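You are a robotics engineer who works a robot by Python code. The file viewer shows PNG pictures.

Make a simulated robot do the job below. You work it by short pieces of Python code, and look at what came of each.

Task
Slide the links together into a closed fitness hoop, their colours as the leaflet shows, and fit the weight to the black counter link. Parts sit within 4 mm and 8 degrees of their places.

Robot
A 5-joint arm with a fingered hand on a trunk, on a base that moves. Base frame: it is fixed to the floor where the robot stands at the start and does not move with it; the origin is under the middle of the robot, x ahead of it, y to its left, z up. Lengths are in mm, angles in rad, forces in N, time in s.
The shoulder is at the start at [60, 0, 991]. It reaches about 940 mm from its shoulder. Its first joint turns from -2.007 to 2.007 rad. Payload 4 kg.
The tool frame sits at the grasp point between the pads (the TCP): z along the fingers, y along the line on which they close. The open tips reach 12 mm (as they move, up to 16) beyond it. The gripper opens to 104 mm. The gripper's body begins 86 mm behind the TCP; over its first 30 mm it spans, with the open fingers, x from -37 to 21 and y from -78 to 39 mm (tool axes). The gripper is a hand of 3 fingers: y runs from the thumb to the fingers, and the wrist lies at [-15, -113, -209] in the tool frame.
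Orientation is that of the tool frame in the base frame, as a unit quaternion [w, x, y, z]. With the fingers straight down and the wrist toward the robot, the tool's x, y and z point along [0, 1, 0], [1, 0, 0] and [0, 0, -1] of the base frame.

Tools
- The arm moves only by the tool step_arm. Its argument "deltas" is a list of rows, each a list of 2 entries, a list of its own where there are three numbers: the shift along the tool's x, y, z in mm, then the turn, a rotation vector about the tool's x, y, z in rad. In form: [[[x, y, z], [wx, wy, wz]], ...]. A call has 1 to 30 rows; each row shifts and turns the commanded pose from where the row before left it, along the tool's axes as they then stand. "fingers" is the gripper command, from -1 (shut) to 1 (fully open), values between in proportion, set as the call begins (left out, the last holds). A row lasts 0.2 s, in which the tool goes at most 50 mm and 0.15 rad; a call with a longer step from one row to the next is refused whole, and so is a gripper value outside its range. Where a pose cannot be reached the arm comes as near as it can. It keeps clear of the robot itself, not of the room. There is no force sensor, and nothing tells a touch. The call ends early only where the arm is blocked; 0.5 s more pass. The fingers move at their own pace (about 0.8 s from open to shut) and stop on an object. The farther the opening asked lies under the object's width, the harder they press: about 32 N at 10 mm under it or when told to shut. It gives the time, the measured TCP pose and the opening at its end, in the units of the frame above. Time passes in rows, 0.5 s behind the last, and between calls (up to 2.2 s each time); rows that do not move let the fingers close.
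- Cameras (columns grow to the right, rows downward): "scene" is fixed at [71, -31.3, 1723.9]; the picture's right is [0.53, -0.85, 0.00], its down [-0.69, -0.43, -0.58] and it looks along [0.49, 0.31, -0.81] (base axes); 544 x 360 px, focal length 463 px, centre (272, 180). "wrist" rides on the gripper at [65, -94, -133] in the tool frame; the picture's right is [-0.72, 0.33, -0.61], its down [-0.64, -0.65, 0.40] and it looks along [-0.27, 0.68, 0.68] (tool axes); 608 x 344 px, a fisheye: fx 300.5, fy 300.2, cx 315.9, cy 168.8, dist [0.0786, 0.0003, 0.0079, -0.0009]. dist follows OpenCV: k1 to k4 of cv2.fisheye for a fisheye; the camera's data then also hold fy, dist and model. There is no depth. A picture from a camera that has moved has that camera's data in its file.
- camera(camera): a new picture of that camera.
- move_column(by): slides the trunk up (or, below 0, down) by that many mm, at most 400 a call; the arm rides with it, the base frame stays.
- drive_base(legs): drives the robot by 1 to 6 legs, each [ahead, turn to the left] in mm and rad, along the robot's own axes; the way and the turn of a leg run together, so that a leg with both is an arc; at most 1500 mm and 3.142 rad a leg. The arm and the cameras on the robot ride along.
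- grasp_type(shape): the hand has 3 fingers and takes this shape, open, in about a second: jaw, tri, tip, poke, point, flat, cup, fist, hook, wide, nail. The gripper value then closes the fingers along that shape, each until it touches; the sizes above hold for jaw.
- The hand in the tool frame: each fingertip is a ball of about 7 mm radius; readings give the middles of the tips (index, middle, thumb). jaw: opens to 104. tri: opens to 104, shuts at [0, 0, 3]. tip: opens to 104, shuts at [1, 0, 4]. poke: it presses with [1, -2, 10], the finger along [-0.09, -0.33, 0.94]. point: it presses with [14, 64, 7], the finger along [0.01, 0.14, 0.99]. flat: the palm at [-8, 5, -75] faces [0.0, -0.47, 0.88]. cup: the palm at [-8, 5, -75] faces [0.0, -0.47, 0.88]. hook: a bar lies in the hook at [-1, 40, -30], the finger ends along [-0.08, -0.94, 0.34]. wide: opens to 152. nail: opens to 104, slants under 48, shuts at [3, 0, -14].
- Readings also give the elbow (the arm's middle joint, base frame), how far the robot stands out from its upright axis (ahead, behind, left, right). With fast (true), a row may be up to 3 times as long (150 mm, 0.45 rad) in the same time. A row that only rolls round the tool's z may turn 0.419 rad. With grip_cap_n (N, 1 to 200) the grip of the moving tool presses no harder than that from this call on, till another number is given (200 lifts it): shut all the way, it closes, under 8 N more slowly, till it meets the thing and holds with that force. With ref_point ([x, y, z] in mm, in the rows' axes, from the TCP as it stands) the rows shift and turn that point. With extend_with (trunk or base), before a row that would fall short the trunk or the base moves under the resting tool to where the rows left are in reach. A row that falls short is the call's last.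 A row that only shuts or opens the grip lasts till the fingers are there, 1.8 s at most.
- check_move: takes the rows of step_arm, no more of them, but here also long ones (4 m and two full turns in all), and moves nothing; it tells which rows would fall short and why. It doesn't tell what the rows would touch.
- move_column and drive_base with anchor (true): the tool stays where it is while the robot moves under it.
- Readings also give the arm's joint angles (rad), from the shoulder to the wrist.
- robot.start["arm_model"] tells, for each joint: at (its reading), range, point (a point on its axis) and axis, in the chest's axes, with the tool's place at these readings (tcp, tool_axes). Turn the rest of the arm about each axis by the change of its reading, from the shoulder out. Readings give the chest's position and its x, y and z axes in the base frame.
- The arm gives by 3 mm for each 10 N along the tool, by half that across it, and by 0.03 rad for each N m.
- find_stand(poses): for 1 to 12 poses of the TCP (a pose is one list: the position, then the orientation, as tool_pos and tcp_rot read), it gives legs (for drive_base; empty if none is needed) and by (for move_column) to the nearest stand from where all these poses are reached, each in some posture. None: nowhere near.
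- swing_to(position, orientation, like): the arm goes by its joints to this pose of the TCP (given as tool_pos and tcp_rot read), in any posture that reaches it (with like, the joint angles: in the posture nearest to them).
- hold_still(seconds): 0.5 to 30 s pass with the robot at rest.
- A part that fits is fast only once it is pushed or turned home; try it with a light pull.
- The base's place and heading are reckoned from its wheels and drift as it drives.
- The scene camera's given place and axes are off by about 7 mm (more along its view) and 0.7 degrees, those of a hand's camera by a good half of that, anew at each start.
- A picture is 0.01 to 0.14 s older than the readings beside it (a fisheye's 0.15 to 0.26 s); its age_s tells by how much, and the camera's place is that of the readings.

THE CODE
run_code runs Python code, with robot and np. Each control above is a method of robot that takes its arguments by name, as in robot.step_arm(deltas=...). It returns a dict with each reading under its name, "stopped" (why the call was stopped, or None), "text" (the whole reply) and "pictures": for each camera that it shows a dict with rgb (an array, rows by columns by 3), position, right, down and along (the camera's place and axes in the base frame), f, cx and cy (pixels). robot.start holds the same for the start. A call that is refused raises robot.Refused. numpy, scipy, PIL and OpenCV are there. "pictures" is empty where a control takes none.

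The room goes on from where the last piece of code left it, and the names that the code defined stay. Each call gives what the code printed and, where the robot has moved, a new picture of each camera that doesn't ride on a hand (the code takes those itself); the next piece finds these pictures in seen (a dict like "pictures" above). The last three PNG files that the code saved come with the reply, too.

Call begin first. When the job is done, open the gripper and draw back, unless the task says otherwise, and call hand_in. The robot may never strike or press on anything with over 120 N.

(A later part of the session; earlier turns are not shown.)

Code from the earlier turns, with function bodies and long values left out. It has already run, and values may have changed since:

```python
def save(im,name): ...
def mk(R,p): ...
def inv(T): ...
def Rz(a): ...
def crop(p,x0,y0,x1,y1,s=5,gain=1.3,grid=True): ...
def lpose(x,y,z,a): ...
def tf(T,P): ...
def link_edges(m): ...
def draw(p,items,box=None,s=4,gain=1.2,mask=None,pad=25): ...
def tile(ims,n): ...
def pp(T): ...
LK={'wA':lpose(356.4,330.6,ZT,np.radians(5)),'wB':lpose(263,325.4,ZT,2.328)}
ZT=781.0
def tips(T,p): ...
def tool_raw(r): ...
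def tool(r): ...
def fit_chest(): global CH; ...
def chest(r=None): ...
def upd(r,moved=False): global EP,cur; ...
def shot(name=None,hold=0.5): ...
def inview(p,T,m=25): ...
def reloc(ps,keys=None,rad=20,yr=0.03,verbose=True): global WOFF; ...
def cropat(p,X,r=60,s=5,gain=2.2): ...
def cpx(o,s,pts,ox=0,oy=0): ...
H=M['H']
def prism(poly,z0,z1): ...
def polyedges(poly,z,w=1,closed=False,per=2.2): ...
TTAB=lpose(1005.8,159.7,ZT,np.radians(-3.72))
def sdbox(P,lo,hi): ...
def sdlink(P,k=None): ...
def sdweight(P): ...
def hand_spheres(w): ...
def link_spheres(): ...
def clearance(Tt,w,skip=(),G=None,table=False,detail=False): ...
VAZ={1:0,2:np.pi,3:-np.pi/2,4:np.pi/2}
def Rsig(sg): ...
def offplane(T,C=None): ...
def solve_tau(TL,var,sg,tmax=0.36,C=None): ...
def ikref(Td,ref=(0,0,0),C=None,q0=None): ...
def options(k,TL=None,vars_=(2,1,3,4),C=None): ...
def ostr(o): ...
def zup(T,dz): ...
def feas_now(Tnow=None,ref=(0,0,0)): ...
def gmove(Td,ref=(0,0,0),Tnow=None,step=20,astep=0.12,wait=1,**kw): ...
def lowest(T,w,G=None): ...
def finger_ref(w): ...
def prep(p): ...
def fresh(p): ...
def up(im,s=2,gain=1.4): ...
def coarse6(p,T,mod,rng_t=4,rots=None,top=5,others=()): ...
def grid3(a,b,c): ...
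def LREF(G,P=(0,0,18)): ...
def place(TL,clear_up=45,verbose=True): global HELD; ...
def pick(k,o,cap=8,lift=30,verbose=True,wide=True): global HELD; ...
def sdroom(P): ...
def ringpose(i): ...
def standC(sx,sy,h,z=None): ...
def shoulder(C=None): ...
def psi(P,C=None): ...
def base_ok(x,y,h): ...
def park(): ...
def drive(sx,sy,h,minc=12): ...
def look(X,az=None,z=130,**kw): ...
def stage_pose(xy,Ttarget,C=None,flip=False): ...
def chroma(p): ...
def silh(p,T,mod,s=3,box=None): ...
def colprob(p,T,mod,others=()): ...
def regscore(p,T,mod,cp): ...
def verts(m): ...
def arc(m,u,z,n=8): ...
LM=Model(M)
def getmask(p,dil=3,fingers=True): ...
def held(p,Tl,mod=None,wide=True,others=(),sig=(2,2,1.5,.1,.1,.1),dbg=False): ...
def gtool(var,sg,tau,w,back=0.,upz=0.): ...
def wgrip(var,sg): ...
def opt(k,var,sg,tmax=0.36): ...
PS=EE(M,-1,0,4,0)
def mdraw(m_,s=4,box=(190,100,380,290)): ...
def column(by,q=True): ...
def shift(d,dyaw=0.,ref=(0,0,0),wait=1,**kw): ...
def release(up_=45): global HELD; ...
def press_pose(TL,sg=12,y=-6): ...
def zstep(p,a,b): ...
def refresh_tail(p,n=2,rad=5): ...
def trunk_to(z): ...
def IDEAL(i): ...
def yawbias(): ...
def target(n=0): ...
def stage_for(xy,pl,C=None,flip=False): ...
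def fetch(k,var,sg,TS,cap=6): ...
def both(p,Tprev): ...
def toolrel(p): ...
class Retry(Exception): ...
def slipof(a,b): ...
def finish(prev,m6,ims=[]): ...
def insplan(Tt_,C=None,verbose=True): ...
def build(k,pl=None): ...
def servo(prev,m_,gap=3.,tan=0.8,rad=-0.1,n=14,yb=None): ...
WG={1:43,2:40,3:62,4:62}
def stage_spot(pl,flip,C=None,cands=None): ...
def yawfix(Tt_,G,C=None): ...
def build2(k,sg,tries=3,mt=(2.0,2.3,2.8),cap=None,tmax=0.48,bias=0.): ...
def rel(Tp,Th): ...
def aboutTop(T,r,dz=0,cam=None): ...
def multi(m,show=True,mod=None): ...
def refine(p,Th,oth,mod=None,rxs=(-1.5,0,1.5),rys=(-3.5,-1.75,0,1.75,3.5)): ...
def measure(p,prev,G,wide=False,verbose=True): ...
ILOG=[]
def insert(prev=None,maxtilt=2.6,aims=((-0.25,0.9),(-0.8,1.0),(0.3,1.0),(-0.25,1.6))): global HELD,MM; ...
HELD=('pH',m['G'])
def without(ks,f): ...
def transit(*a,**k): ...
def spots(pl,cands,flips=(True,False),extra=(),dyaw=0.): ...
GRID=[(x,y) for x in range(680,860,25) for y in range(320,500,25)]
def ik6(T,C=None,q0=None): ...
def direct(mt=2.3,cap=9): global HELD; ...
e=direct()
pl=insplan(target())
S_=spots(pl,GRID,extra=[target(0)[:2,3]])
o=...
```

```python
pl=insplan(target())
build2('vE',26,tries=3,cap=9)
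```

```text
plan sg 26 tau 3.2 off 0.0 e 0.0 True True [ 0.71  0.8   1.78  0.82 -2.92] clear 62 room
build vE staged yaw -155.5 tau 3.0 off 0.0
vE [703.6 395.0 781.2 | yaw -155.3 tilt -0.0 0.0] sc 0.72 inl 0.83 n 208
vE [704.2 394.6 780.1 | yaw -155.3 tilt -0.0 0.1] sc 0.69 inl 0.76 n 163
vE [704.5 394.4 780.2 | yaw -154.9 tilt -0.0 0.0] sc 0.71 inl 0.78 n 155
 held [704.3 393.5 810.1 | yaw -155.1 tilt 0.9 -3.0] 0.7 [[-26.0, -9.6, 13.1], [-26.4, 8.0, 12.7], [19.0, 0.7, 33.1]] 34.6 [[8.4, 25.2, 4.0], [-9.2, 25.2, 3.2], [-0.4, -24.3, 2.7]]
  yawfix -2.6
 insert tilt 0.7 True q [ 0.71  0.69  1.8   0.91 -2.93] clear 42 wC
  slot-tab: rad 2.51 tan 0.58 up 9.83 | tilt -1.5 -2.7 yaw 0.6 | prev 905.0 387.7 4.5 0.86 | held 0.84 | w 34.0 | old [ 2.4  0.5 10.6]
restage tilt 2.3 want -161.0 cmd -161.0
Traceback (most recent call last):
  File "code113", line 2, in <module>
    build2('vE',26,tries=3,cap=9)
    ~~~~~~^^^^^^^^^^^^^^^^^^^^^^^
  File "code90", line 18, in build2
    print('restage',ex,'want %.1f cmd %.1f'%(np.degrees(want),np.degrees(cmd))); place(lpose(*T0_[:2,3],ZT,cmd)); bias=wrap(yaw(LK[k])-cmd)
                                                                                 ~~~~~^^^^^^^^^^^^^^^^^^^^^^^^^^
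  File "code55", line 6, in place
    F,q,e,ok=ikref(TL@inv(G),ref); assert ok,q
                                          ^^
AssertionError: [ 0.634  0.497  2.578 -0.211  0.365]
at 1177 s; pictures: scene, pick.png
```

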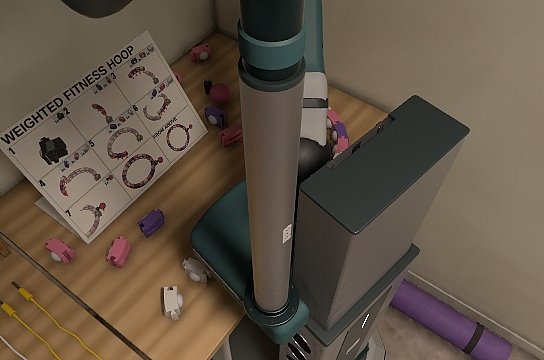

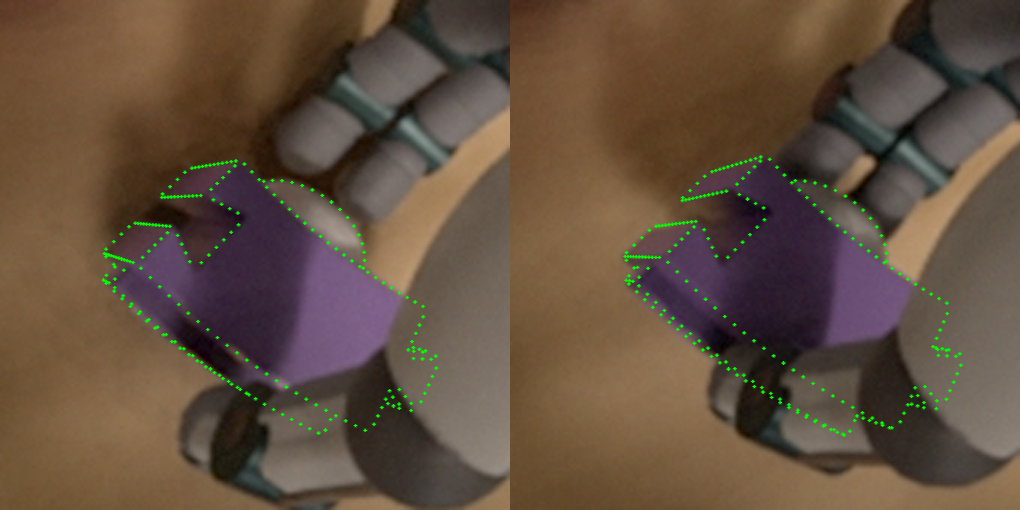

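```python
insert(maxtilt=2.8)
```

```text
insert tilt 2.3 True q [ 0.7   0.72  1.76  0.95 -2.91] clear 43 wC
  slot-tab: rad -2.62 tan 0.70 up 6.74 | tilt -0.7 1.7 yaw -0.6 | prev 904.3 387.3 4.4 0.87 | held 0.85 | w 34.3 | old [-1.2  0.3  8.2]
  slot-tab: rad -0.87 tan 0.32 up 6.51 | tilt 0.5 1.2 yaw 0.0 | prev 904.6 387.3 4.2 0.87 | held 0.84 | w 34.3 | old [-0.3  0.2  7.3]
  slot-tab: rad -0.46 tan 1.12 up 2.96 | tilt 0.2 1.1 yaw -0.7 | prev 904.1 387.0 4.3 0.85 | held 0.85 | w 34.3 | old [-0.1  1.1  3. ]
  slot-tab: rad -0.79 tan 1.18 up -3.36 | tilt 0.6 1.2 yaw -0.9 | prev 904.9 387.4 4.3 0.84 | held 0.84 | w 34.3 | old [-0.3  1.2 -3.1]
   slip 0.6 rot 0.4
  slot-tab: rad 0.91 tan 0.18 up -2.70 | tilt -2.3 -1.3 yaw -2.0 | prev 904.6 387.6 4.3 0.79 | held 0.84 | w 34.2 | old [-0.8  0.7 -4.6]
   slip 3.0 rot 3.4
  missed; lift
  slot-tab: rad 2.32 tan -0.50 up 9.92 | tilt -1.3 -2.6 yaw -1.0 | prev 904.7 387.3 4.3 0.85 | held 0.84 | w 34.2 | old [ 2.1 -0.5  9.3]
  slot-tab: rad 0.02 tan 0.13 up 7.05 | tilt -1.6 -0.5 yaw -0.0 | prev 904.2 387.9 4.3 0.86 | held 0.85 | w 34.2 | old [-0.2  0.2  7. ]
  slot-tab: rad -0.21 tan 1.17 up 2.77 | tilt -1.5 -0.5 yaw -0.1 | prev 904.6 387.4 4.3 0.88 | held 0.85 | w 34.2 | old [-0.4  1.2  2.7]
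  slot-tab: rad -0.22 tan 1.09 up 2.87 | tilt -1.6 -0.5 yaw -0.0 | prev 904.6 387.4 4.3 0.89 | held 0.84 | w 34.2 | old [-0.4  1.1  2.9]
  slot-tab: rad -1.23 tan 1.55 up 2.59 | tilt -1.7 -0.9 yaw -0.1 | prev 904.9 387.7 4.3 0.87 | held 0.84 | w 34.2 | old [-1.6  1.7  2.5]
  slot-tab: rad -0.96 tan 1.76 up -2.98 | tilt -1.6 -0.7 yaw -0.4 | prev 904.5 386.9 4.5 0.87 | held 0.83 | w 34.2 | old [-1.   1.8 -3.1]
   slip 0.1 rot 0.2
  slot-tab: rad -0.26 tan 1.60 up -5.35 | tilt -1.4 -1.1 yaw -1.0 | prev 904.8 387.5 4.9 0.87 | held 0.83 | w 33.9 | old [-0.6  1.7 -5.7]
   slip 0.5 rot 0.4
  slot-tab: rad 0.14 tan 0.99 up -10.00 | tilt -1.8 -2.0 yaw -0.5 | prev 904.7 387.8 4.7 0.88 | held 0.81 | w 33.5 | old [ -0.1   1.1 -10. ]
   slip 1.1 rot 1.2
  slot-tab: rad 0.47 tan 0.85 up -19.63 | tilt -1.3 -2.1 yaw -1.0 | prev 905.2 388.2 4.9 0.88 | held 0.79 | w 33.4 | old [  0.3   0.8 -19.7]
   slip 1.2 rot 1.3
  slot-tab: rad -2.31 tan 0.87 up -40.27 | tilt 0.3 2.0 yaw 0.1 | prev 904.1 388.6 4.9 0.91 | held 0.87 | w 33.4 | old [  0.2   0.4 -38.5]
 joint pG-vE [0.1 -0.5 0.0 | yaw -0.8 tilt 0.0 0.0] z -0.2 | vs ideal [-0.3 3.3 0.0 | yaw 0.2 tilt 0.0 0.0]
at 1200 s; pictures: scene, ins.png
```

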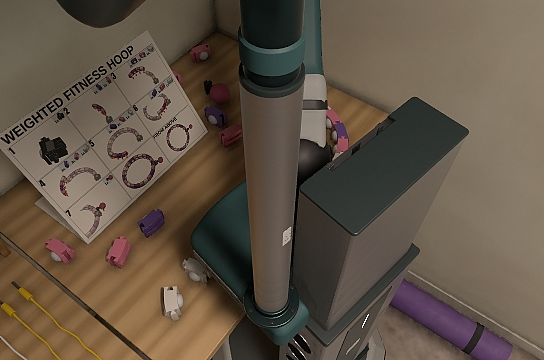

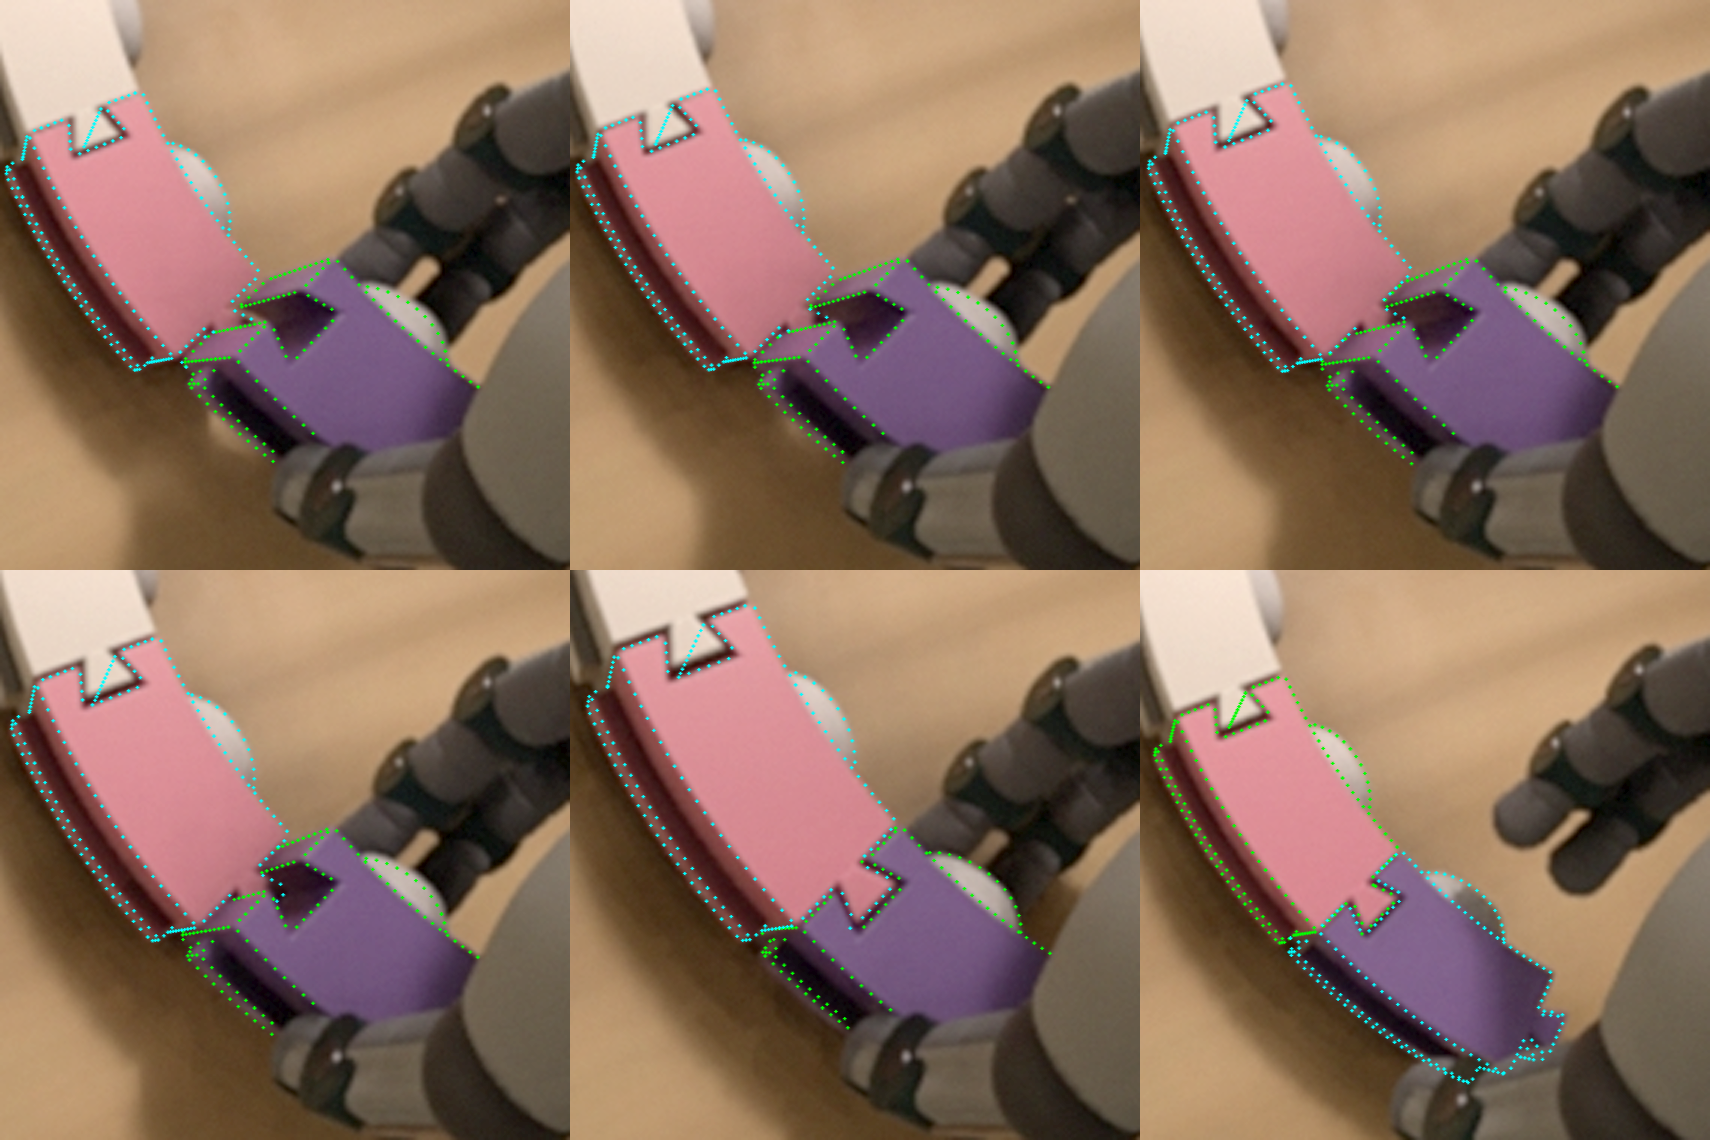

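```python
m=ILOG[-1]['m3']; m_miss=ILOG[-2]['m3']
save(tile([crop(x['p'],240,170,370,270,7,2.2,False) for x in (m,m_miss,MM)]+[draw(m['p'],[(m['Th'],LM)],(240,170,370,270),7,2.2)],2),'v.png')
```

```text
at 1200 s; pictures: v.png
```

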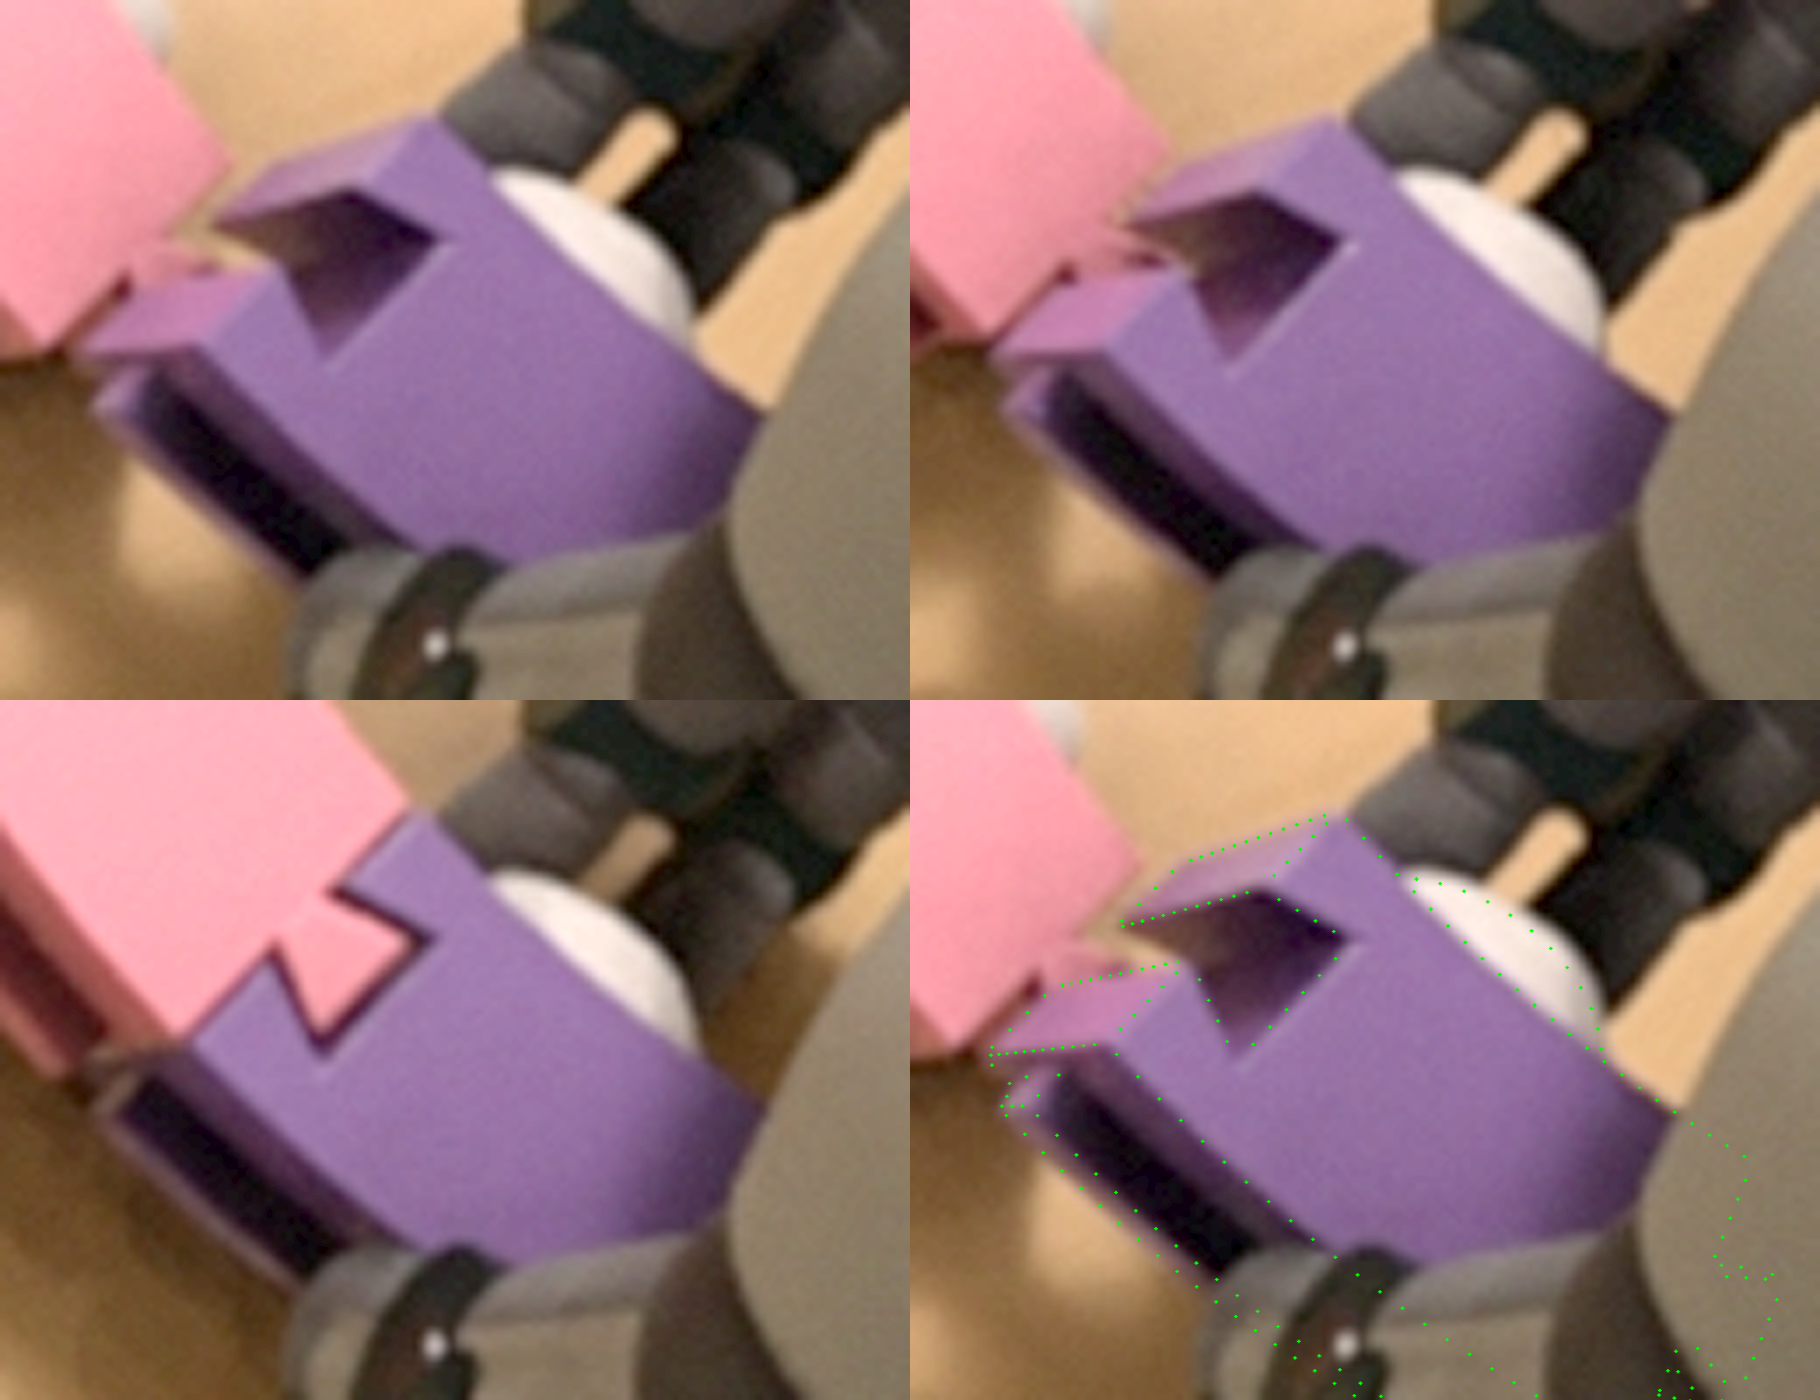

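```python
def edges2(m):
    E=link_edges(m); A=arc(m,m['t']/2+0.02,m['r1']+0.02)
    return E+[(A[i],A[i+1],3,0.6,'rail') for i in range(8)]
Model=type(LM); LM2=Model(LM.m,edges2(LM.m))
for n,m in [('%s miss=%s'%(e['k'],e['miss']),e['m3']) for e in ILOG]+[('seated',MM)]:
    print(n,m['d'].round(2),m['r'].round(1))
    for mod in (LM,LM2):
        o=multi(m,False,mod); print('     ',' | '.join('%.3f %s %s'%(x[0],x[2].round(1),x[3].round(1)) for x in o[:1]+[x for x in o if abs(x[3][1]-o[0][3][1])>1][:1]))
```

```text
pH miss=False [-0.3   0.89  2.9 ] [-1.2 -1.8  1.5]
      0.887 [-0.2  0.1  3. ] [-2.6 -1.7  1.7]
      0.853 [-0.2  0.1  3. ] [-2.6 -1.7  1.7]
wC miss=False [-0.3   0.56  2.47] [-0.9 -0.2 -0.4]
      0.840 [-0.1 -0.4  2.8] [-2.5 -0.1 -0. ] | 0.817 [-1.6  1.   0.9] [ 0.1  1.2 -0.7]
      0.844 [-0.3 -0.5  2.7] [-2.5  0.1 -0. ] | 0.739 [3.5 0.5 5.5] [-1.9 -4.8  0.1]
pG miss=False [-0.34  0.88  3.51] [-0.3 -2.9 -1.5]
      0.837 [-2.   1.1  2.5] [ 0.1 -0.7 -1.8] | 0.837 [-0.4  0.8  3.6] [-0.4 -2.7 -1.4]
      0.839 [0.  0.4 3.7] [-1.1 -3.3 -1.5]
vE miss=True [-0.46  1.12  2.96] [ 0.2  1.1 -0.7]
      0.844 [-0.5  1.1  3. ] [ 0.2  1.2 -0.8] | 0.832 [2.2 0.3 5.4] [-0.6 -1.9 -0.7]
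      0.847 [1.3 0.6 5.1] [-0.2 -0.6 -0.9] | 0.845 [-0.4  1.   3.1] [ 0.1  1.2 -0.8]
vE miss=False [-1.23  1.55  2.59] [-1.7 -0.9 -0.1]
      0.840 [-1.4  1.6  2.6] [-1.6 -0.7 -0.2]
      0.841 [-1.1  1.5  2.7] [-1.7 -1.  -0.1]
seated [ -2.31   0.87 -40.27] [0.3 2.  0.1]
      0.865 [ -2.9   1.  -41.1] [ 0.3  2.6 -0.1] | 0.857 [  0.5   0.2 -39. ] [-0.7 -1.5  0.2]
      0.868 [  0.6   0.4 -38.6] [-0.4 -1.5  0.1] | 0.864 [ -3.2   1.  -41.4] [ 0.3  2.8 -0.2]
at 1200 s; pictures: none, as the robot has not moved
```

```python
_refine=refine
def refine(p,Th,oth,mod=None,**k): return _refine(p,Th,oth,mod or LM2,**k)
for k,var in (('pF',1),('pJ',1),('pE',1),('pE',2),('vC',1)):
  for sg in (27,21,15,9,5,2):
    o=opt(k,var,sg,0.45); w=o['wg']+9; T=LK[k]@gtool(var,o['sg'],o['tau'],w,4.5,0); S=hand_spheres(w); d=sdroom(tf(T,S[:,:3]))-S[:,3]; F,q,e,ok=ikref(T)
    print(k,var,sg,'tau %.1f off %.1f wg %.1f'%(np.degrees(o['tau']),o['off'],o['wg']),'%.1f %s'%clearance(T,w,(k,),detail=True),S[d.argmin()].round(),q.round(2),ok)
print(tf(inv(TTAB),LK['pF'][:3,3]))
```

```text
pF 1 27 tau -2.0 off 0.0 wg 45.6 -15.7 room [ -3.  15. -95.  26.] [ 0.39  1.55  0.21  1.15 -0.2 ] False
pF 1 21 tau -3.3 off 0.0 wg 42.7 -8.2 room [ -3.  15. -95.  26.] [ 0.39  1.35  0.61  0.89 -0.2 ] True
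pF 1 15 tau -4.6 off 0.0 wg 40.6 -5.0 room [  9.  53. -34.  10.] [ 0.39  1.23  0.88  0.64 -0.21] True
pF 1 9 tau -6.1 off 0.0 wg 39.3 -2.4 room [  9.  52. -34.  10.] [ 0.39  1.16  1.06  0.42 -0.22] True
pF 1 5 tau -7.1 off 0.0 wg 38.8 -0.5 room [  9.  52. -34.  10.] [ 0.39  1.12  1.16  0.29 -0.23] True
pF 1 2 tau -8.0 off 0.0 wg 38.6 1.0 room [  9.  52. -34.  10.] [ 0.39  1.11  1.22  0.19 -0.24] True
pJ 1 27 tau 19.0 off 0.0 wg 45.6 27.7 room [ -15. -113. -209.   58.] [0.26 0.94 1.5  0.33 1.11] True
pJ 1 21 tau 25.8 off 3.1 wg 42.7 8.3 room [ -15. -113. -209.   58.] [0.26 0.91 1.63 0.07 1.15] True
pJ 1 15 tau 25.8 off 10.0 wg 40.6 -16.4 room [ -15. -113. -209.   58.] [0.26 0.92 1.66 0.01 1.21] True
pJ 1 9 tau 25.8 off 17.1 wg 39.3 -39.9 room [ -15. -113. -209.   58.] [ 0.26  0.93  1.67 -0.02  1.28] True
pJ 1 5 tau 25.8 off 21.9 wg 38.8 -49.5 room [ -15. -113. -209.   58.] [ 0.26  0.93  1.67 -0.03  1.32] True
pJ 1 2 tau 25.8 off 25.5 wg 38.6 -54.6 room [ -15. -113. -209.   58.] [ 0.26  0.94  1.67 -0.03  1.35] True
pE 1 27 tau -2.3 off 0.0 wg 45.6 11.4 vC [  0. -35.   3.   8.] [0.29 0.57 2.24 0.51 2.92] True
pE 1 21 tau -3.7 off 0.0 wg 42.7 10.2 vC [  0. -33.   3.   8.] [0.29 0.62 2.15 0.65 2.91] True
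pE 1 15 tau -5.2 off 0.0 wg 40.6 8.7 vC [  0. -32.   3.   8.] [0.29 0.68 2.06 0.8  2.9 ] True
pE 1 9 tau -6.8 off 0.0 wg 39.3 5.5 vC [  0. -32.   3.   8.] [0.29 0.75 1.96 0.94 2.89] True
pE 1 5 tau -8.0 off 0.0 wg 38.8 2.9 vC [  0. -31.   3.   8.] [0.29 0.79 1.9  1.03 2.88] True
pE 1 2 tau -9.0 off 0.0 wg 38.6 1.8 vC [  0. -31.   3.   8.] [0.29 0.83 1.84 1.1  2.87] True
pE 2 27 tau -2.6 off 0.0 wg 41.5 -15.8 vC [  9.  53. -34.  10.] [ 0.32  0.57  2.25  0.14 -0.25] True
pE 2 21 tau -4.2 off 0.0 wg 38.8 -15.0 vC [  9.  52. -34.  10.] [ 0.32  0.55  2.34 -0.03 -0.26] True
pE 2 15 tau -5.9 off 0.0 wg 36.9 -12.5 vC [  9.  52. -34.  10.] [ 0.32  0.55  2.41 -0.22 -0.27] True
pE 2 9 tau -7.8 off 0.0 wg 35.7 -9.9 vC [  9.  51. -33.  10.] [ 0.32  0.57  2.48 -0.41 -0.28] True
pE 2 5 tau -9.1 off 0.0 wg 35.2 -8.9 vC [  9.  51. -33.  10.] [ 0.32  0.59  2.52 -0.55 -0.29] True
pE 2 2 tau -10.2 off 0.0 wg 35.0 -8.1 vC [  9.  51. -33.  10.] [ 0.32  0.61  2.55 -0.65 -0.3 ] False
vC 1 27 tau 15.5 off 0.0 wg 45.6 2.0 W [  0. -35.   3.   8.] [ 0.38  0.61  2.22 -0.02  1.02] True
vC 1 21 tau 25.8 off 0.1 wg 42.7 5.8 W [  0. -33.   3.   8.] [ 0.38  0.63  2.36 -0.37  1.06] True
vC 1 15 tau 25.8 off 7.6 wg 40.6 7.1 W [  0. -32.   3.   8.] [ 0.38  0.66  2.38 -0.46  1.11] True
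vC 1 9 tau 25.8 off 15.6 wg 39.3 6.4 room [  0. -32.   3.   8.] [ 0.38  0.68  2.39 -0.53  1.18] True
vC 1 5 tau 25.8 off 21.0 wg 38.8 5.4 room [  0. -31.   3.   8.] [ 0.38  0.7   2.39 -0.55  1.22] True
vC 1 2 tau 25.8 off 25.1 wg 38.6 3.7 room [  0. -33.  -4.   8.] [ 0.38  0.7   2.39 -0.56  1.26] True
[[-126.077  596.936    0.   ]]
at 1200 s; pictures: none, as the robot has not moved
```

```python
_gtool=gtool; DYAW=0.
def gtool(var,sg,tau,w,back=0.,upz=0.):
    T=_gtool(var,sg,tau,w,back,upz)
    if DYAW and var==2: P=np.array([-15.,0,0]); T=mk(Rz(DYAW),P-Rz(DYAW)@P)@T
    return T
for d in (12,14,-16):
    DYAW=np.radians(d); pl=insplan(target())
DYAW=np.radians(13); pl=insplan(target())
pick('pE',opt('pE',1,27),cap=6,verbose=False)
GRID=[(x,y) for x in range(680,860,20) for y in range(320,500,20)]
S_=spots(pl,GRID,extra=[target(0)[:2,3]])
for o in S_[:6]: print('c %.0f tilt %.1f e2 %.1f'%o[:3],o[3:5],'roll %.2f %.2f'%o[6:])
```

```text
plan sg 26 tau -3.3 off 0.0 e 0.0 True True [0.63 0.78 1.79 0.83 2.91] clear 67 room
plan sg 26 tau -3.9 off 0.0 e 0.0 True True [0.63 0.78 1.79 0.83 2.87] clear 65 room
plan sg 26 tau 4.5 off 0.0 e 0.0 True True [ 0.6   0.81  1.75  0.85 -2.83] clear 58 pE
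plan sg 26 tau -3.6 off 0.0 e 0.0 True True [0.63 0.78 1.79 0.83 2.89] clear 66 room
pE [689.7 494.0 780.2 | yaw -109.0 tilt 0.0 0.0] sc 0.74 inl 0.87 n 250
pE [689.7 494.3 780.7 | yaw -108.8 tilt 0.0 0.0] sc 0.71 inl 0.8 n 206
pE [689.5 493.8 781.3 | yaw -109.1 tilt 0.0 -0.0] sc 0.7 inl 0.75 n 164
 held [690.6 497.8 810.1 | yaw -109.4 tilt -0.4 0.3] 0.71 [[22.3, 8.7, 13.4], [22.6, -8.0, 14.4], [-21.0, 1.0, 36.6]] 33.3 [[8.2, 22.6, 4.3], [-8.5, 22.5, 3.9], [0.2, -26.5, 3.4]]
c 45 tilt 0.4 e2 0.0 ((700, 400), True) roll -0.14 2.82
c 51 tilt 0.4 e2 0.0 ((720, 380), True) roll -0.14 2.82
c 50 tilt 0.4 e2 0.0 ((740, 360), True) roll -0.14 2.82
c 62 tilt 0.4 e2 0.0 ((720, 400), True) roll -0.14 2.82
c 65 tilt 0.4 e2 0.0 ((740, 380), True) roll -0.14 2.82
c 54 tilt 0.5 e2 0.0 ((760, 360), True) roll -0.14 2.82
at 1218 s; pictures: scene, pick.png
```

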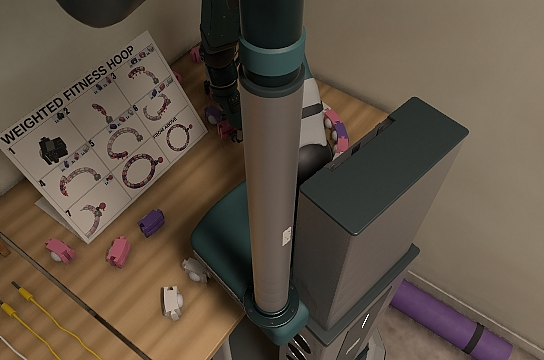

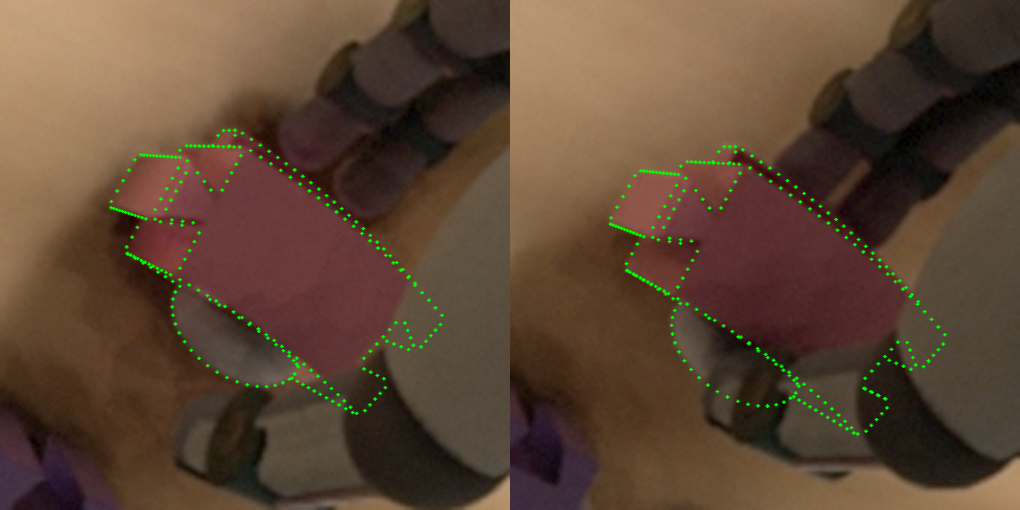

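```python
S_=spots(pl,[(770,390)],flips=(True,)); place(S_[0][5])
pick('pE',opt('pE',2,26),cap=9,verbose=True); direct()
print(ikref(zup(target(),H)@inv(HELD[1]),tf(HELD[1],PS)[0])[1])
```

```text
pE [769.2 391.2 781.0 | yaw 42.0 tilt -0.0 -0.0] sc 0.85 inl 0.77 n 254
 placed, tilt at set-down 0.5, off [-0.8  1.2] 0.2
pE [768.9 391.3 780.5 | yaw 41.5 tilt 0.0 -0.1] sc 0.78 inl 0.76 n 215
pE [768.1 391.0 780.1 | yaw 41.4 tilt 0.0 -0.0] sc 0.74 inl 0.8 n 160
pE [768.2 391.5 780.0 | yaw 41.4 tilt 0.0 -0.1] sc 0.78 inl 0.8 n 148
 pre [[-31.5, -13.1, 10.1], [-35.2, 3.7, 10.6], [23.0, 6.7, 39.8]] 49.1
 held [768.2 393.1 810.2 | yaw 45.8 tilt 1.4 -4.5] 0.79 [[-26.5, -10.4, 12.5], [-28.1, 6.9, 15.1], [18.3, 5.1, 33.8]] 33.7 [[9.0, 25.9, 5.0], [-8.4, 24.5, 3.7], [-1.1, -25.0, 2.5]]
direct tilt 1.8 yawfix 1.0
[0.626 0.706 1.783 0.932 2.95 ]
at 1241 s; pictures: scene, pick.png
```

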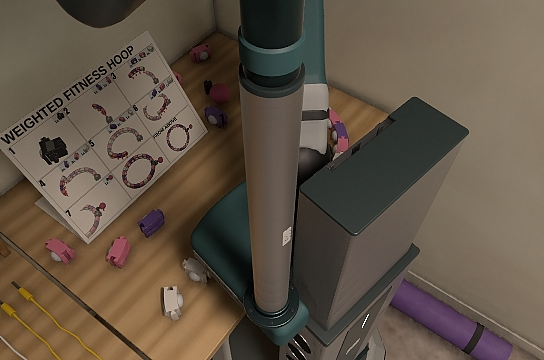

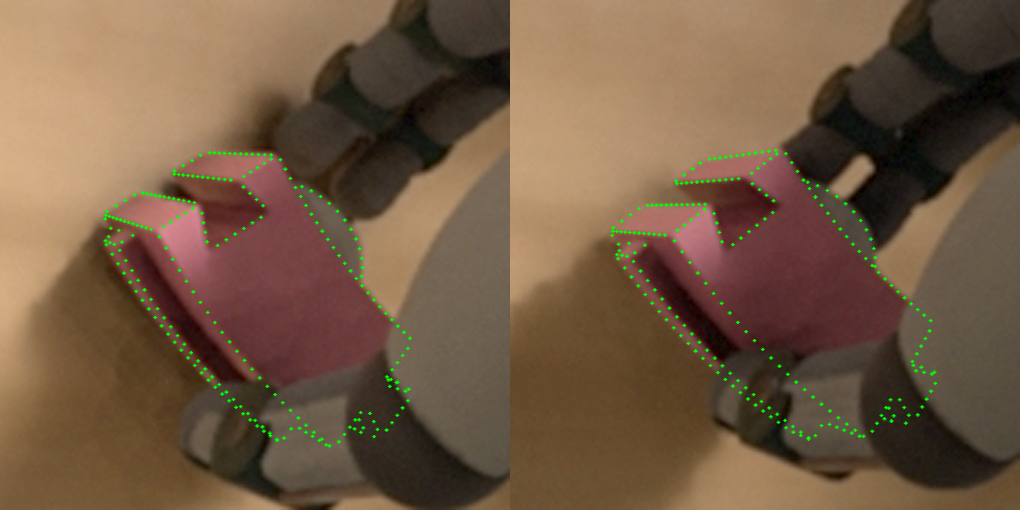

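```python
place(lpose(770,390,ZT,np.radians(38)))
DYAW=np.radians(18)
pick('pE',opt('pE',2,26),cap=9,verbose=True); direct()
print(ikref(zup(target(),H)@inv(HELD[1]),tf(HELD[1],PS)[0])[1])
```

```text
pE [772.0 390.3 780.3 | yaw 40.3 tilt 0.0 -0.1] sc 0.83 inl 0.81 n 213
 placed, tilt at set-down 2.0, off [2.  0.3] 2.3
pE [771.5 389.9 780.6 | yaw 40.5 tilt 0.0 -0.1] sc 0.76 inl 0.75 n 216
pE [771.9 389.4 780.1 | yaw 40.2 tilt -0.0 -0.0] sc 0.72 inl 0.78 n 164
pE [771.3 389.8 779.9 | yaw 40.3 tilt -0.0 -0.0] sc 0.74 inl 0.85 n 142
 pre [[-29.8, -13.9, 8.5], [-35.0, 3.7, 10.3], [23.7, 10.8, 38.7]] 48.5
 held [770.7 391.2 809.6 | yaw 44.3 tilt -1.6 -5.4] 0.75 [[-24.1, -11.2, 11.5], [-26.6, 5.8, 14.7], [19.7, 5.5, 31.4]] 34.9 [[9.0, 25.2, 4.2], [-8.4, 23.4, 3.8], [0.5, -25.0, 3.4]]
direct tilt 3.1 yawfix 8.9
[0.628 0.723 1.761 0.952 2.881]
at 1256 s; pictures: scene, pick.png
```

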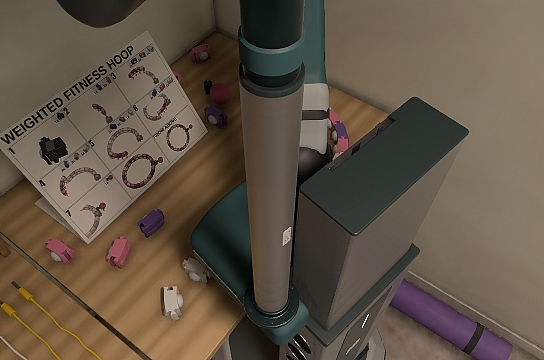

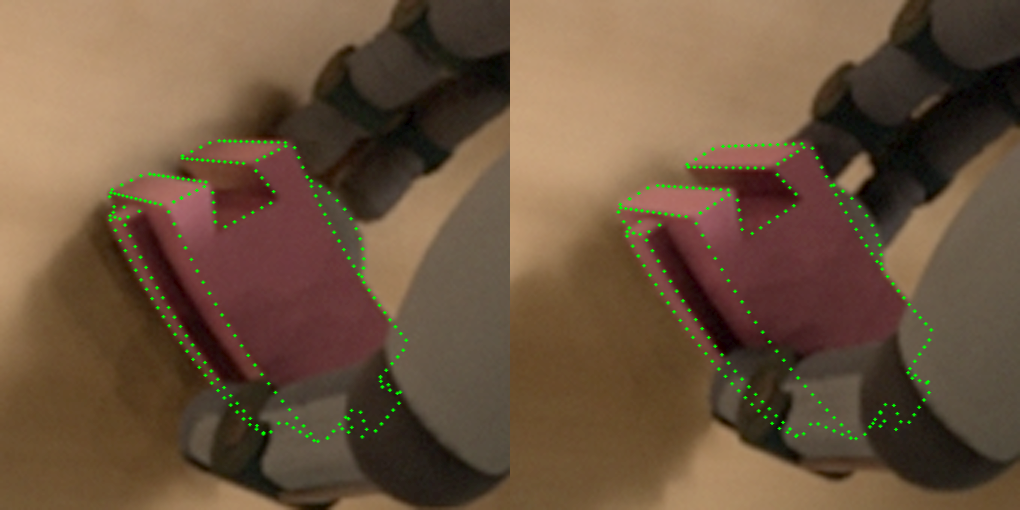

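```python
try: insert(maxtilt=2.6)
except Retry as ex:
    dy=yawfix(zup(target(),H),HELD[1]); print(ex,np.degrees(dy))
    place(lpose(770,390,ZT,np.radians(40.3-2.3)-0.8*dy)); build2('pE',26,cap=9,mt=(2.5,2.6,2.8),bias=np.radians(2))
DYAW=0.
```

```text
insert tilt 3.1 True q [0.63 0.7  1.76 0.97 2.88] clear 40 pG
  slot-tab: rad 3.35 tan 0.38 up 12.33 | tilt -3.4 -0.4 yaw -0.6 | prev 892.3 438.9 23.1 0.88 | held 0.78 | w 34.7 | old [ 3.2  0.4 12.3]
tilt 3.2 8.874480599933129
pE [772.1 390.7 779.7 | yaw 39.8 tilt 0.0 -0.1] sc 0.82 inl 0.86 n 220
 placed, tilt at set-down 6.1, off [2.1 0.7] 8.9
build pE staged yaw 39.8 tau -4.4 off 0.0
pE [772.8 390.8 780.6 | yaw 39.1 tilt 0.0 -0.1] sc 0.76 inl 0.68 n 222
pE [772.1 390.8 780.1 | yaw 39.2 tilt -0.0 -0.0] sc 0.75 inl 0.8 n 166
pE [772.1 390.7 780.1 | yaw 39.3 tilt -0.0 -0.0] sc 0.73 inl 0.81 n 135
 held [770.7 392.8 809.9 | yaw 49.1 tilt -0.5 -6.9] 0.77 [[-26.1, -8.9, 14.1], [-27.5, 7.2, 16.7], [18.7, 2.6, 32.1]] 35.6 [[7.0, 25.4, 3.7], [-9.3, 24.3, 3.1], [0.0, -23.7, 2.4]]
  yawfix 7.2
 insert tilt 2.6 True q [0.62 0.73 1.74 1.   2.95] clear 41 pG
  slot-tab: rad 1.41 tan 0.89 up 9.00 | tilt -2.0 0.0 yaw 1.2 | prev 892.2 439.2 23.0 0.88 | held 0.77 | w 35.7 | old [1.3 0.9 9.2]
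  slot-tab: rad -0.02 tan 0.49 up 3.49 | tilt -0.2 -0.3 yaw 0.3 | prev 891.4 439.1 22.9 0.88 | held 0.79 | w 34.3 | old [-0.   0.5  3.6]
  slot-tab: rad -0.28 tan 0.60 up 4.07 | tilt -1.5 -0.2 yaw 1.7 | prev 892.1 438.8 23.0 0.87 | held 0.78 | w 34.1 | old [-0.6  0.8  3.6]
  slot-tab: rad -0.66 tan 0.29 up 3.66 | tilt -1.2 -0.2 yaw 0.6 | prev 892.2 438.6 22.9 0.90 | held 0.79 | w 34.0 | old [-0.8  0.4  3.7]
  slot-tab: rad -0.55 tan 1.06 up 3.17 | tilt -1.5 -0.2 yaw 0.6 | prev 892.1 438.3 23.1 0.90 | held 0.79 | w 34.0 | old [-0.6  1.2  3.2]
  slot-tab: rad -0.41 tan 0.93 up 3.30 | tilt -1.3 -0.3 yaw 0.5 | prev 892.3 438.4 23.0 0.90 | held 0.79 | w 34.1 | old [-0.5  1.   3.1]
  slot-tab: rad -0.01 tan 1.15 up -3.05 | tilt -1.5 -0.5 yaw 1.0 | prev 891.7 439.2 22.9 0.88 | held 0.79 | w 34.1 | old [-0.3  1.3 -3.2]
   slip 0.3 rot 0.2
  slot-tab: rad -0.00 tan 1.01 up -5.73 | tilt -1.3 -0.8 yaw 1.2 | prev 891.6 439.5 22.7 0.86 | held 0.77 | w 34.1 | old [-0.2  1.1 -5.9]
   slip 0.6 rot 0.5
  slot-tab: rad 0.12 tan 0.98 up -10.77 | tilt -1.3 -0.7 yaw 0.9 | prev 891.8 439.2 22.8 0.87 | held 0.76 | w 34.1 | old [ -0.    1.  -10.9]
   slip 0.6 rot 0.5
  slot-tab: rad 0.08 tan 1.05 up -21.09 | tilt -1.0 -1.0 yaw 0.9 | prev 891.6 438.9 22.7 0.86 | held 0.76 | w 34.1 | old [ -0.1   1.  -21.1]
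   slip 0.7 rot 0.9
  slot-tab: rad 0.20 tan 1.02 up -38.19 | tilt 0.2 -0.7 yaw 1.3 | prev 892.2 439.4 22.8 0.92 | held 0.83 | w 34.1 | old [  0.1   0.9 -38.7]
 joint vE-pE [-1.0 0.8 0.0 | yaw 2.7 tilt 0.0 0.0] z -1.0 | vs ideal [-0.6 5.1 0.0 | yaw 3.2 tilt 0.0 0.0]
at 1294 s; pictures: scene, pick.png, ins.png
```

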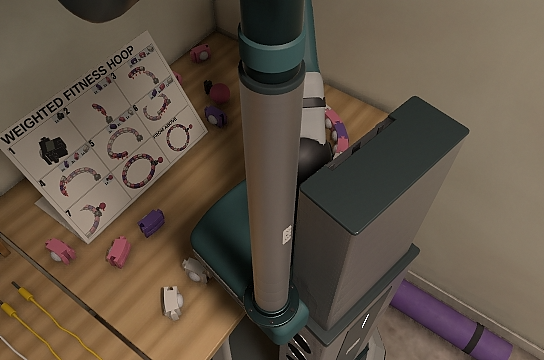

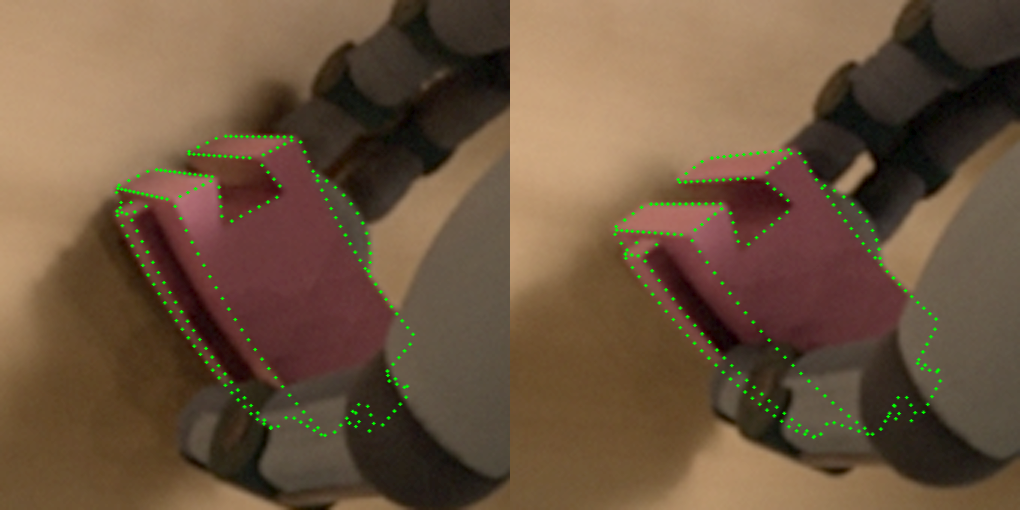

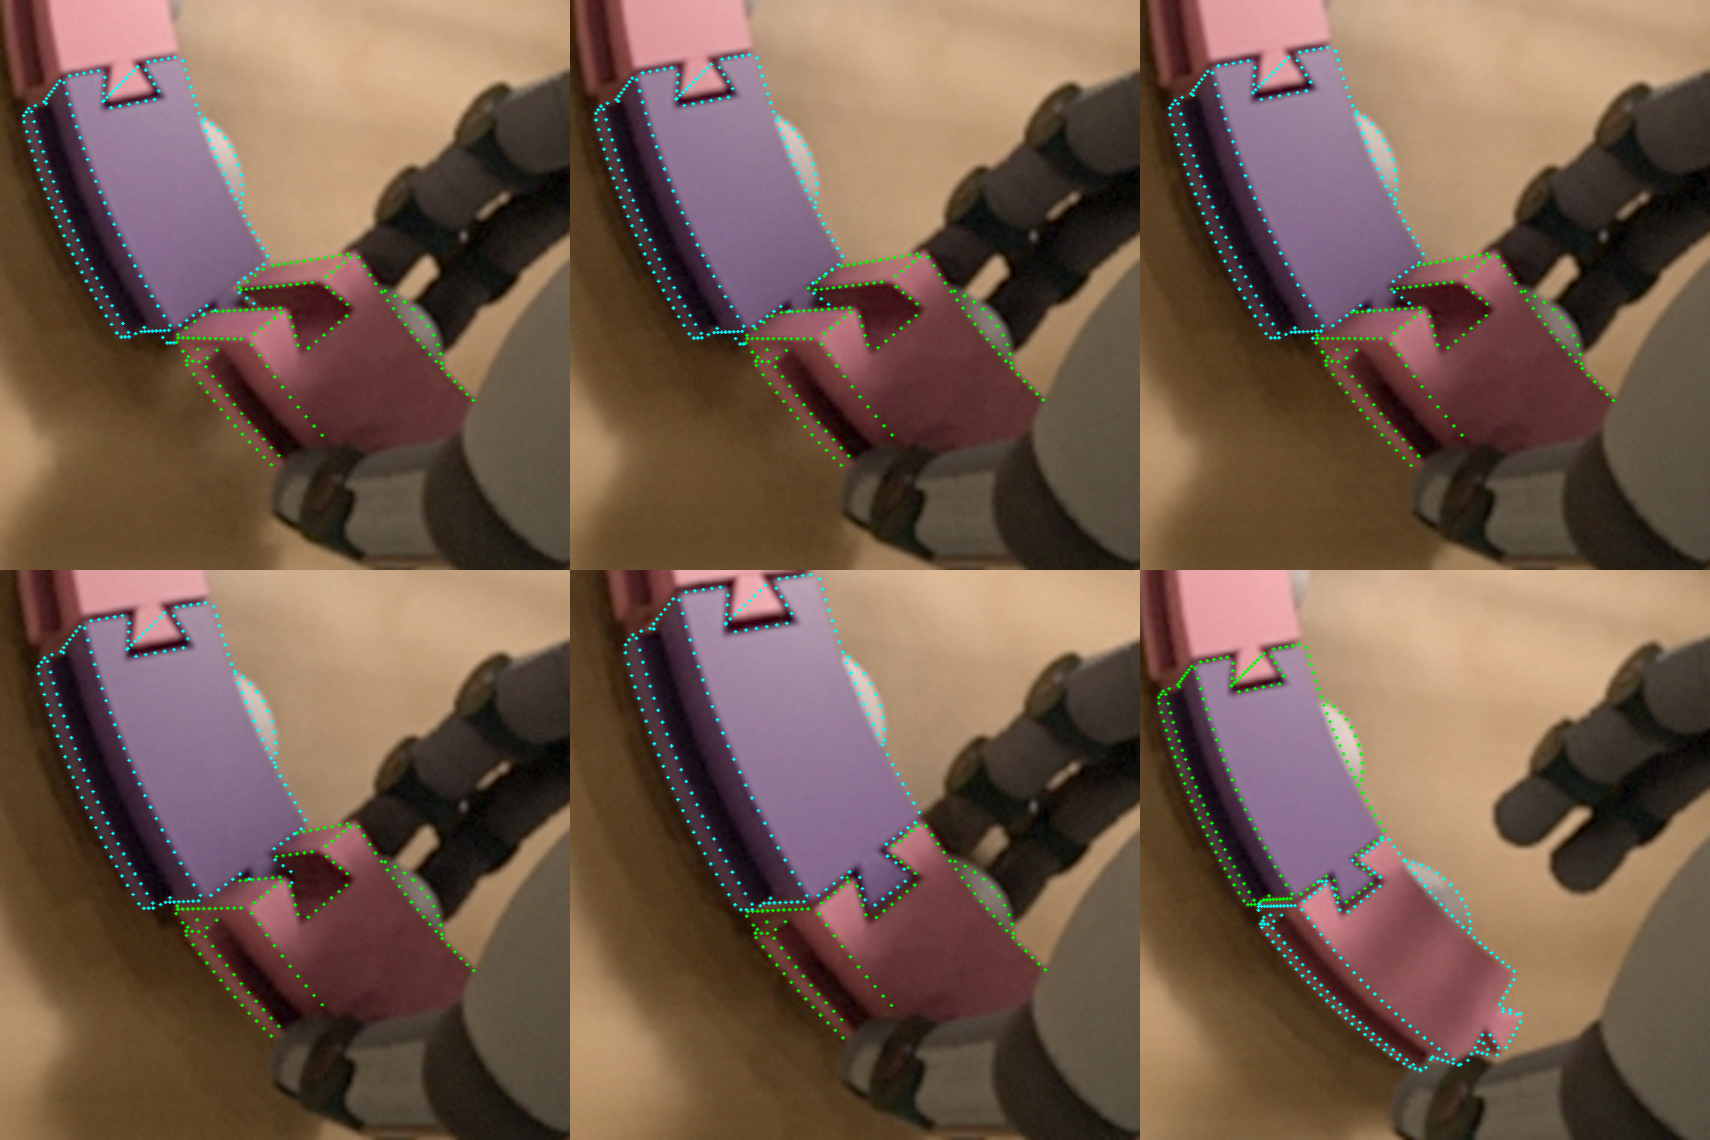

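```python
pl=insplan(target())
for k in ['wB','wA','vA','pB','pA','vC']: print(k,pp(LK[k]),[ostr(o) for o in options(k) if o['c']>-3])
```

```text
plan sg 26 tau -4.2 off 0.0 e 0.0 True True [0.53 0.77 1.83 0.81 2.85] clear 42 W
wB [254.6 332.6 781.0 | yaw 134.2 tilt 0.0 0.0] ['V2 s24 t5 e0.0 c14(wA) ro-2.8', 'V2 s15 t9 e0.0 c17(wA) ro-2.7', 'V2 s27 t4 e0.0 c13(wA) ro-2.8']
wA [339.4 329.6 781.0 | yaw 3.7 tilt 0.0 0.0] []
vA [373.8 492.6 781.0 | yaw -98.3 tilt 0.0 0.0] ['V2 s24 t6 e0.0 c28(room) ro0.4', 'V2 s27 t5 e0.0 c26(room) ro0.4', 'V1 s24 t10 e0.1 c52(pB) ro-2.5', 'V1 s15 t17 e0.1 c47(pB) ro-2.5', 'V1 s27 t8 e0.1 c51(pB) ro-2.5']
pB [278.7 501.5 781.0 | yaw -69.7 tilt 0.0 0.0] ['V2 s24 t3 e0.0 c21(pA) ro0.2', 'V2 s15 t5 e0.0 c27(pA) ro0.2', 'V2 s27 t2 e0.0 c19(pA) ro0.2', 'V1 s24 t5 e0.0 c36(vA) ro-2.8', 'V1 s15 t8 e0.1 c36(vA) ro-2.8', 'V1 s27 t3 e0.0 c36(vA) ro-2.8']
pA [215.0 613.0 781.0 | yaw 0.0 tilt 0.0 0.0] ['V2 s24 t-18 e0.0 c9(room) ro-1.0', 'V2 s27 t-14 e0.0 c9(room) ro-1.0', 'V4 s16 t13 e0.2 c4(room) ro0.6', 'V4 s8 t18 e0.4 c1(room) ro0.6']
vC [727.3 566.7 781.0 | yaw -3.6 tilt 0.0 0.0] ['V1 s24 t21 e0.1 c5(W) ro1.0', 'V1 s27 t16 e0.1 c2(W) ro1.0', 'V3 s16 t-12 e0.3 c30(W) ro2.6', 'V3 s8 t-18 e0.5 c26(W) ro2.6', 'V4 s16 t-11 e0.2 c3(room) ro-0.5', 'V4 s8 t-16 e0.4 c-0(room) ro-0.5']
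at 1294 s; pictures: none, as the robot has not moved
```

```python
def get(k,var,sg,pl,cap=6,extra=(),grid=None,flips=(True,False),dyaw=0.):
    pick(k,opt(k,var,sg),cap=cap,verbose=False)
    S_=spots(pl,grid or GRID,flips=flips,extra=list(extra)+[target(0)[:2,3]],dyaw=dyaw); o=S_[0]; print('spot c %.0f tilt %.1f e2 %.1f'%o[:3],o[3:5],'roll %.2f %.2f'%o[6:])
    if o[0]<10 or o[1]>22: raise Exception('no good spot')
    place(o[5])
GRID=[(x,y) for x in range(710,840,20) for y in range(340,450,20)]
get('wB',2,24,pl)
```

```text
Traceback (most recent call last):
  File "code123", line 2, in get
    pick(k,opt(k,var,sg),cap=cap,verbose=False)
    ~~~~^^^^^^^^^^^^^^^^^^^^^^^^^^^^^^^^^^^^^^^
  File "code55", line 22, in pick
    transit(g(LK[k],w,4.5,42),finger_ref(w),w=w,skip=(k,),zs=72 if np.linalg.norm(est()[:2,3]-LK[k][:2,3])>30 else 40)
    ~~~~~~~^^^^^^^^^^^^^^^^^^^^^^^^^^^^^^^^^^^^^^^^^^^^^^^^^^^^^^^^^^^^^^^^^^^^^^^^^^^^^^^^^^^^^^^^^^^^^^^^^^^^^^^^^^^
  File "code106", line 3, in transit
    k.setdefault('minc',MINC); return _transit(*a,**k)
                                      ~~~~~~~~^^^^^^^^
  File "code51", line 40, in transit
    else: raise Exception('no transit %s'%(bad,))
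          ^^^^^^^^^^^^^^^^^^^^^^^^^^^^^^^^^^^^^^^
Exception: no transit path out of range 13 [-0.343  0.136  2.571  0.704 -0.853]
at 1294 s; pictures: none, as the robot has not moved
```

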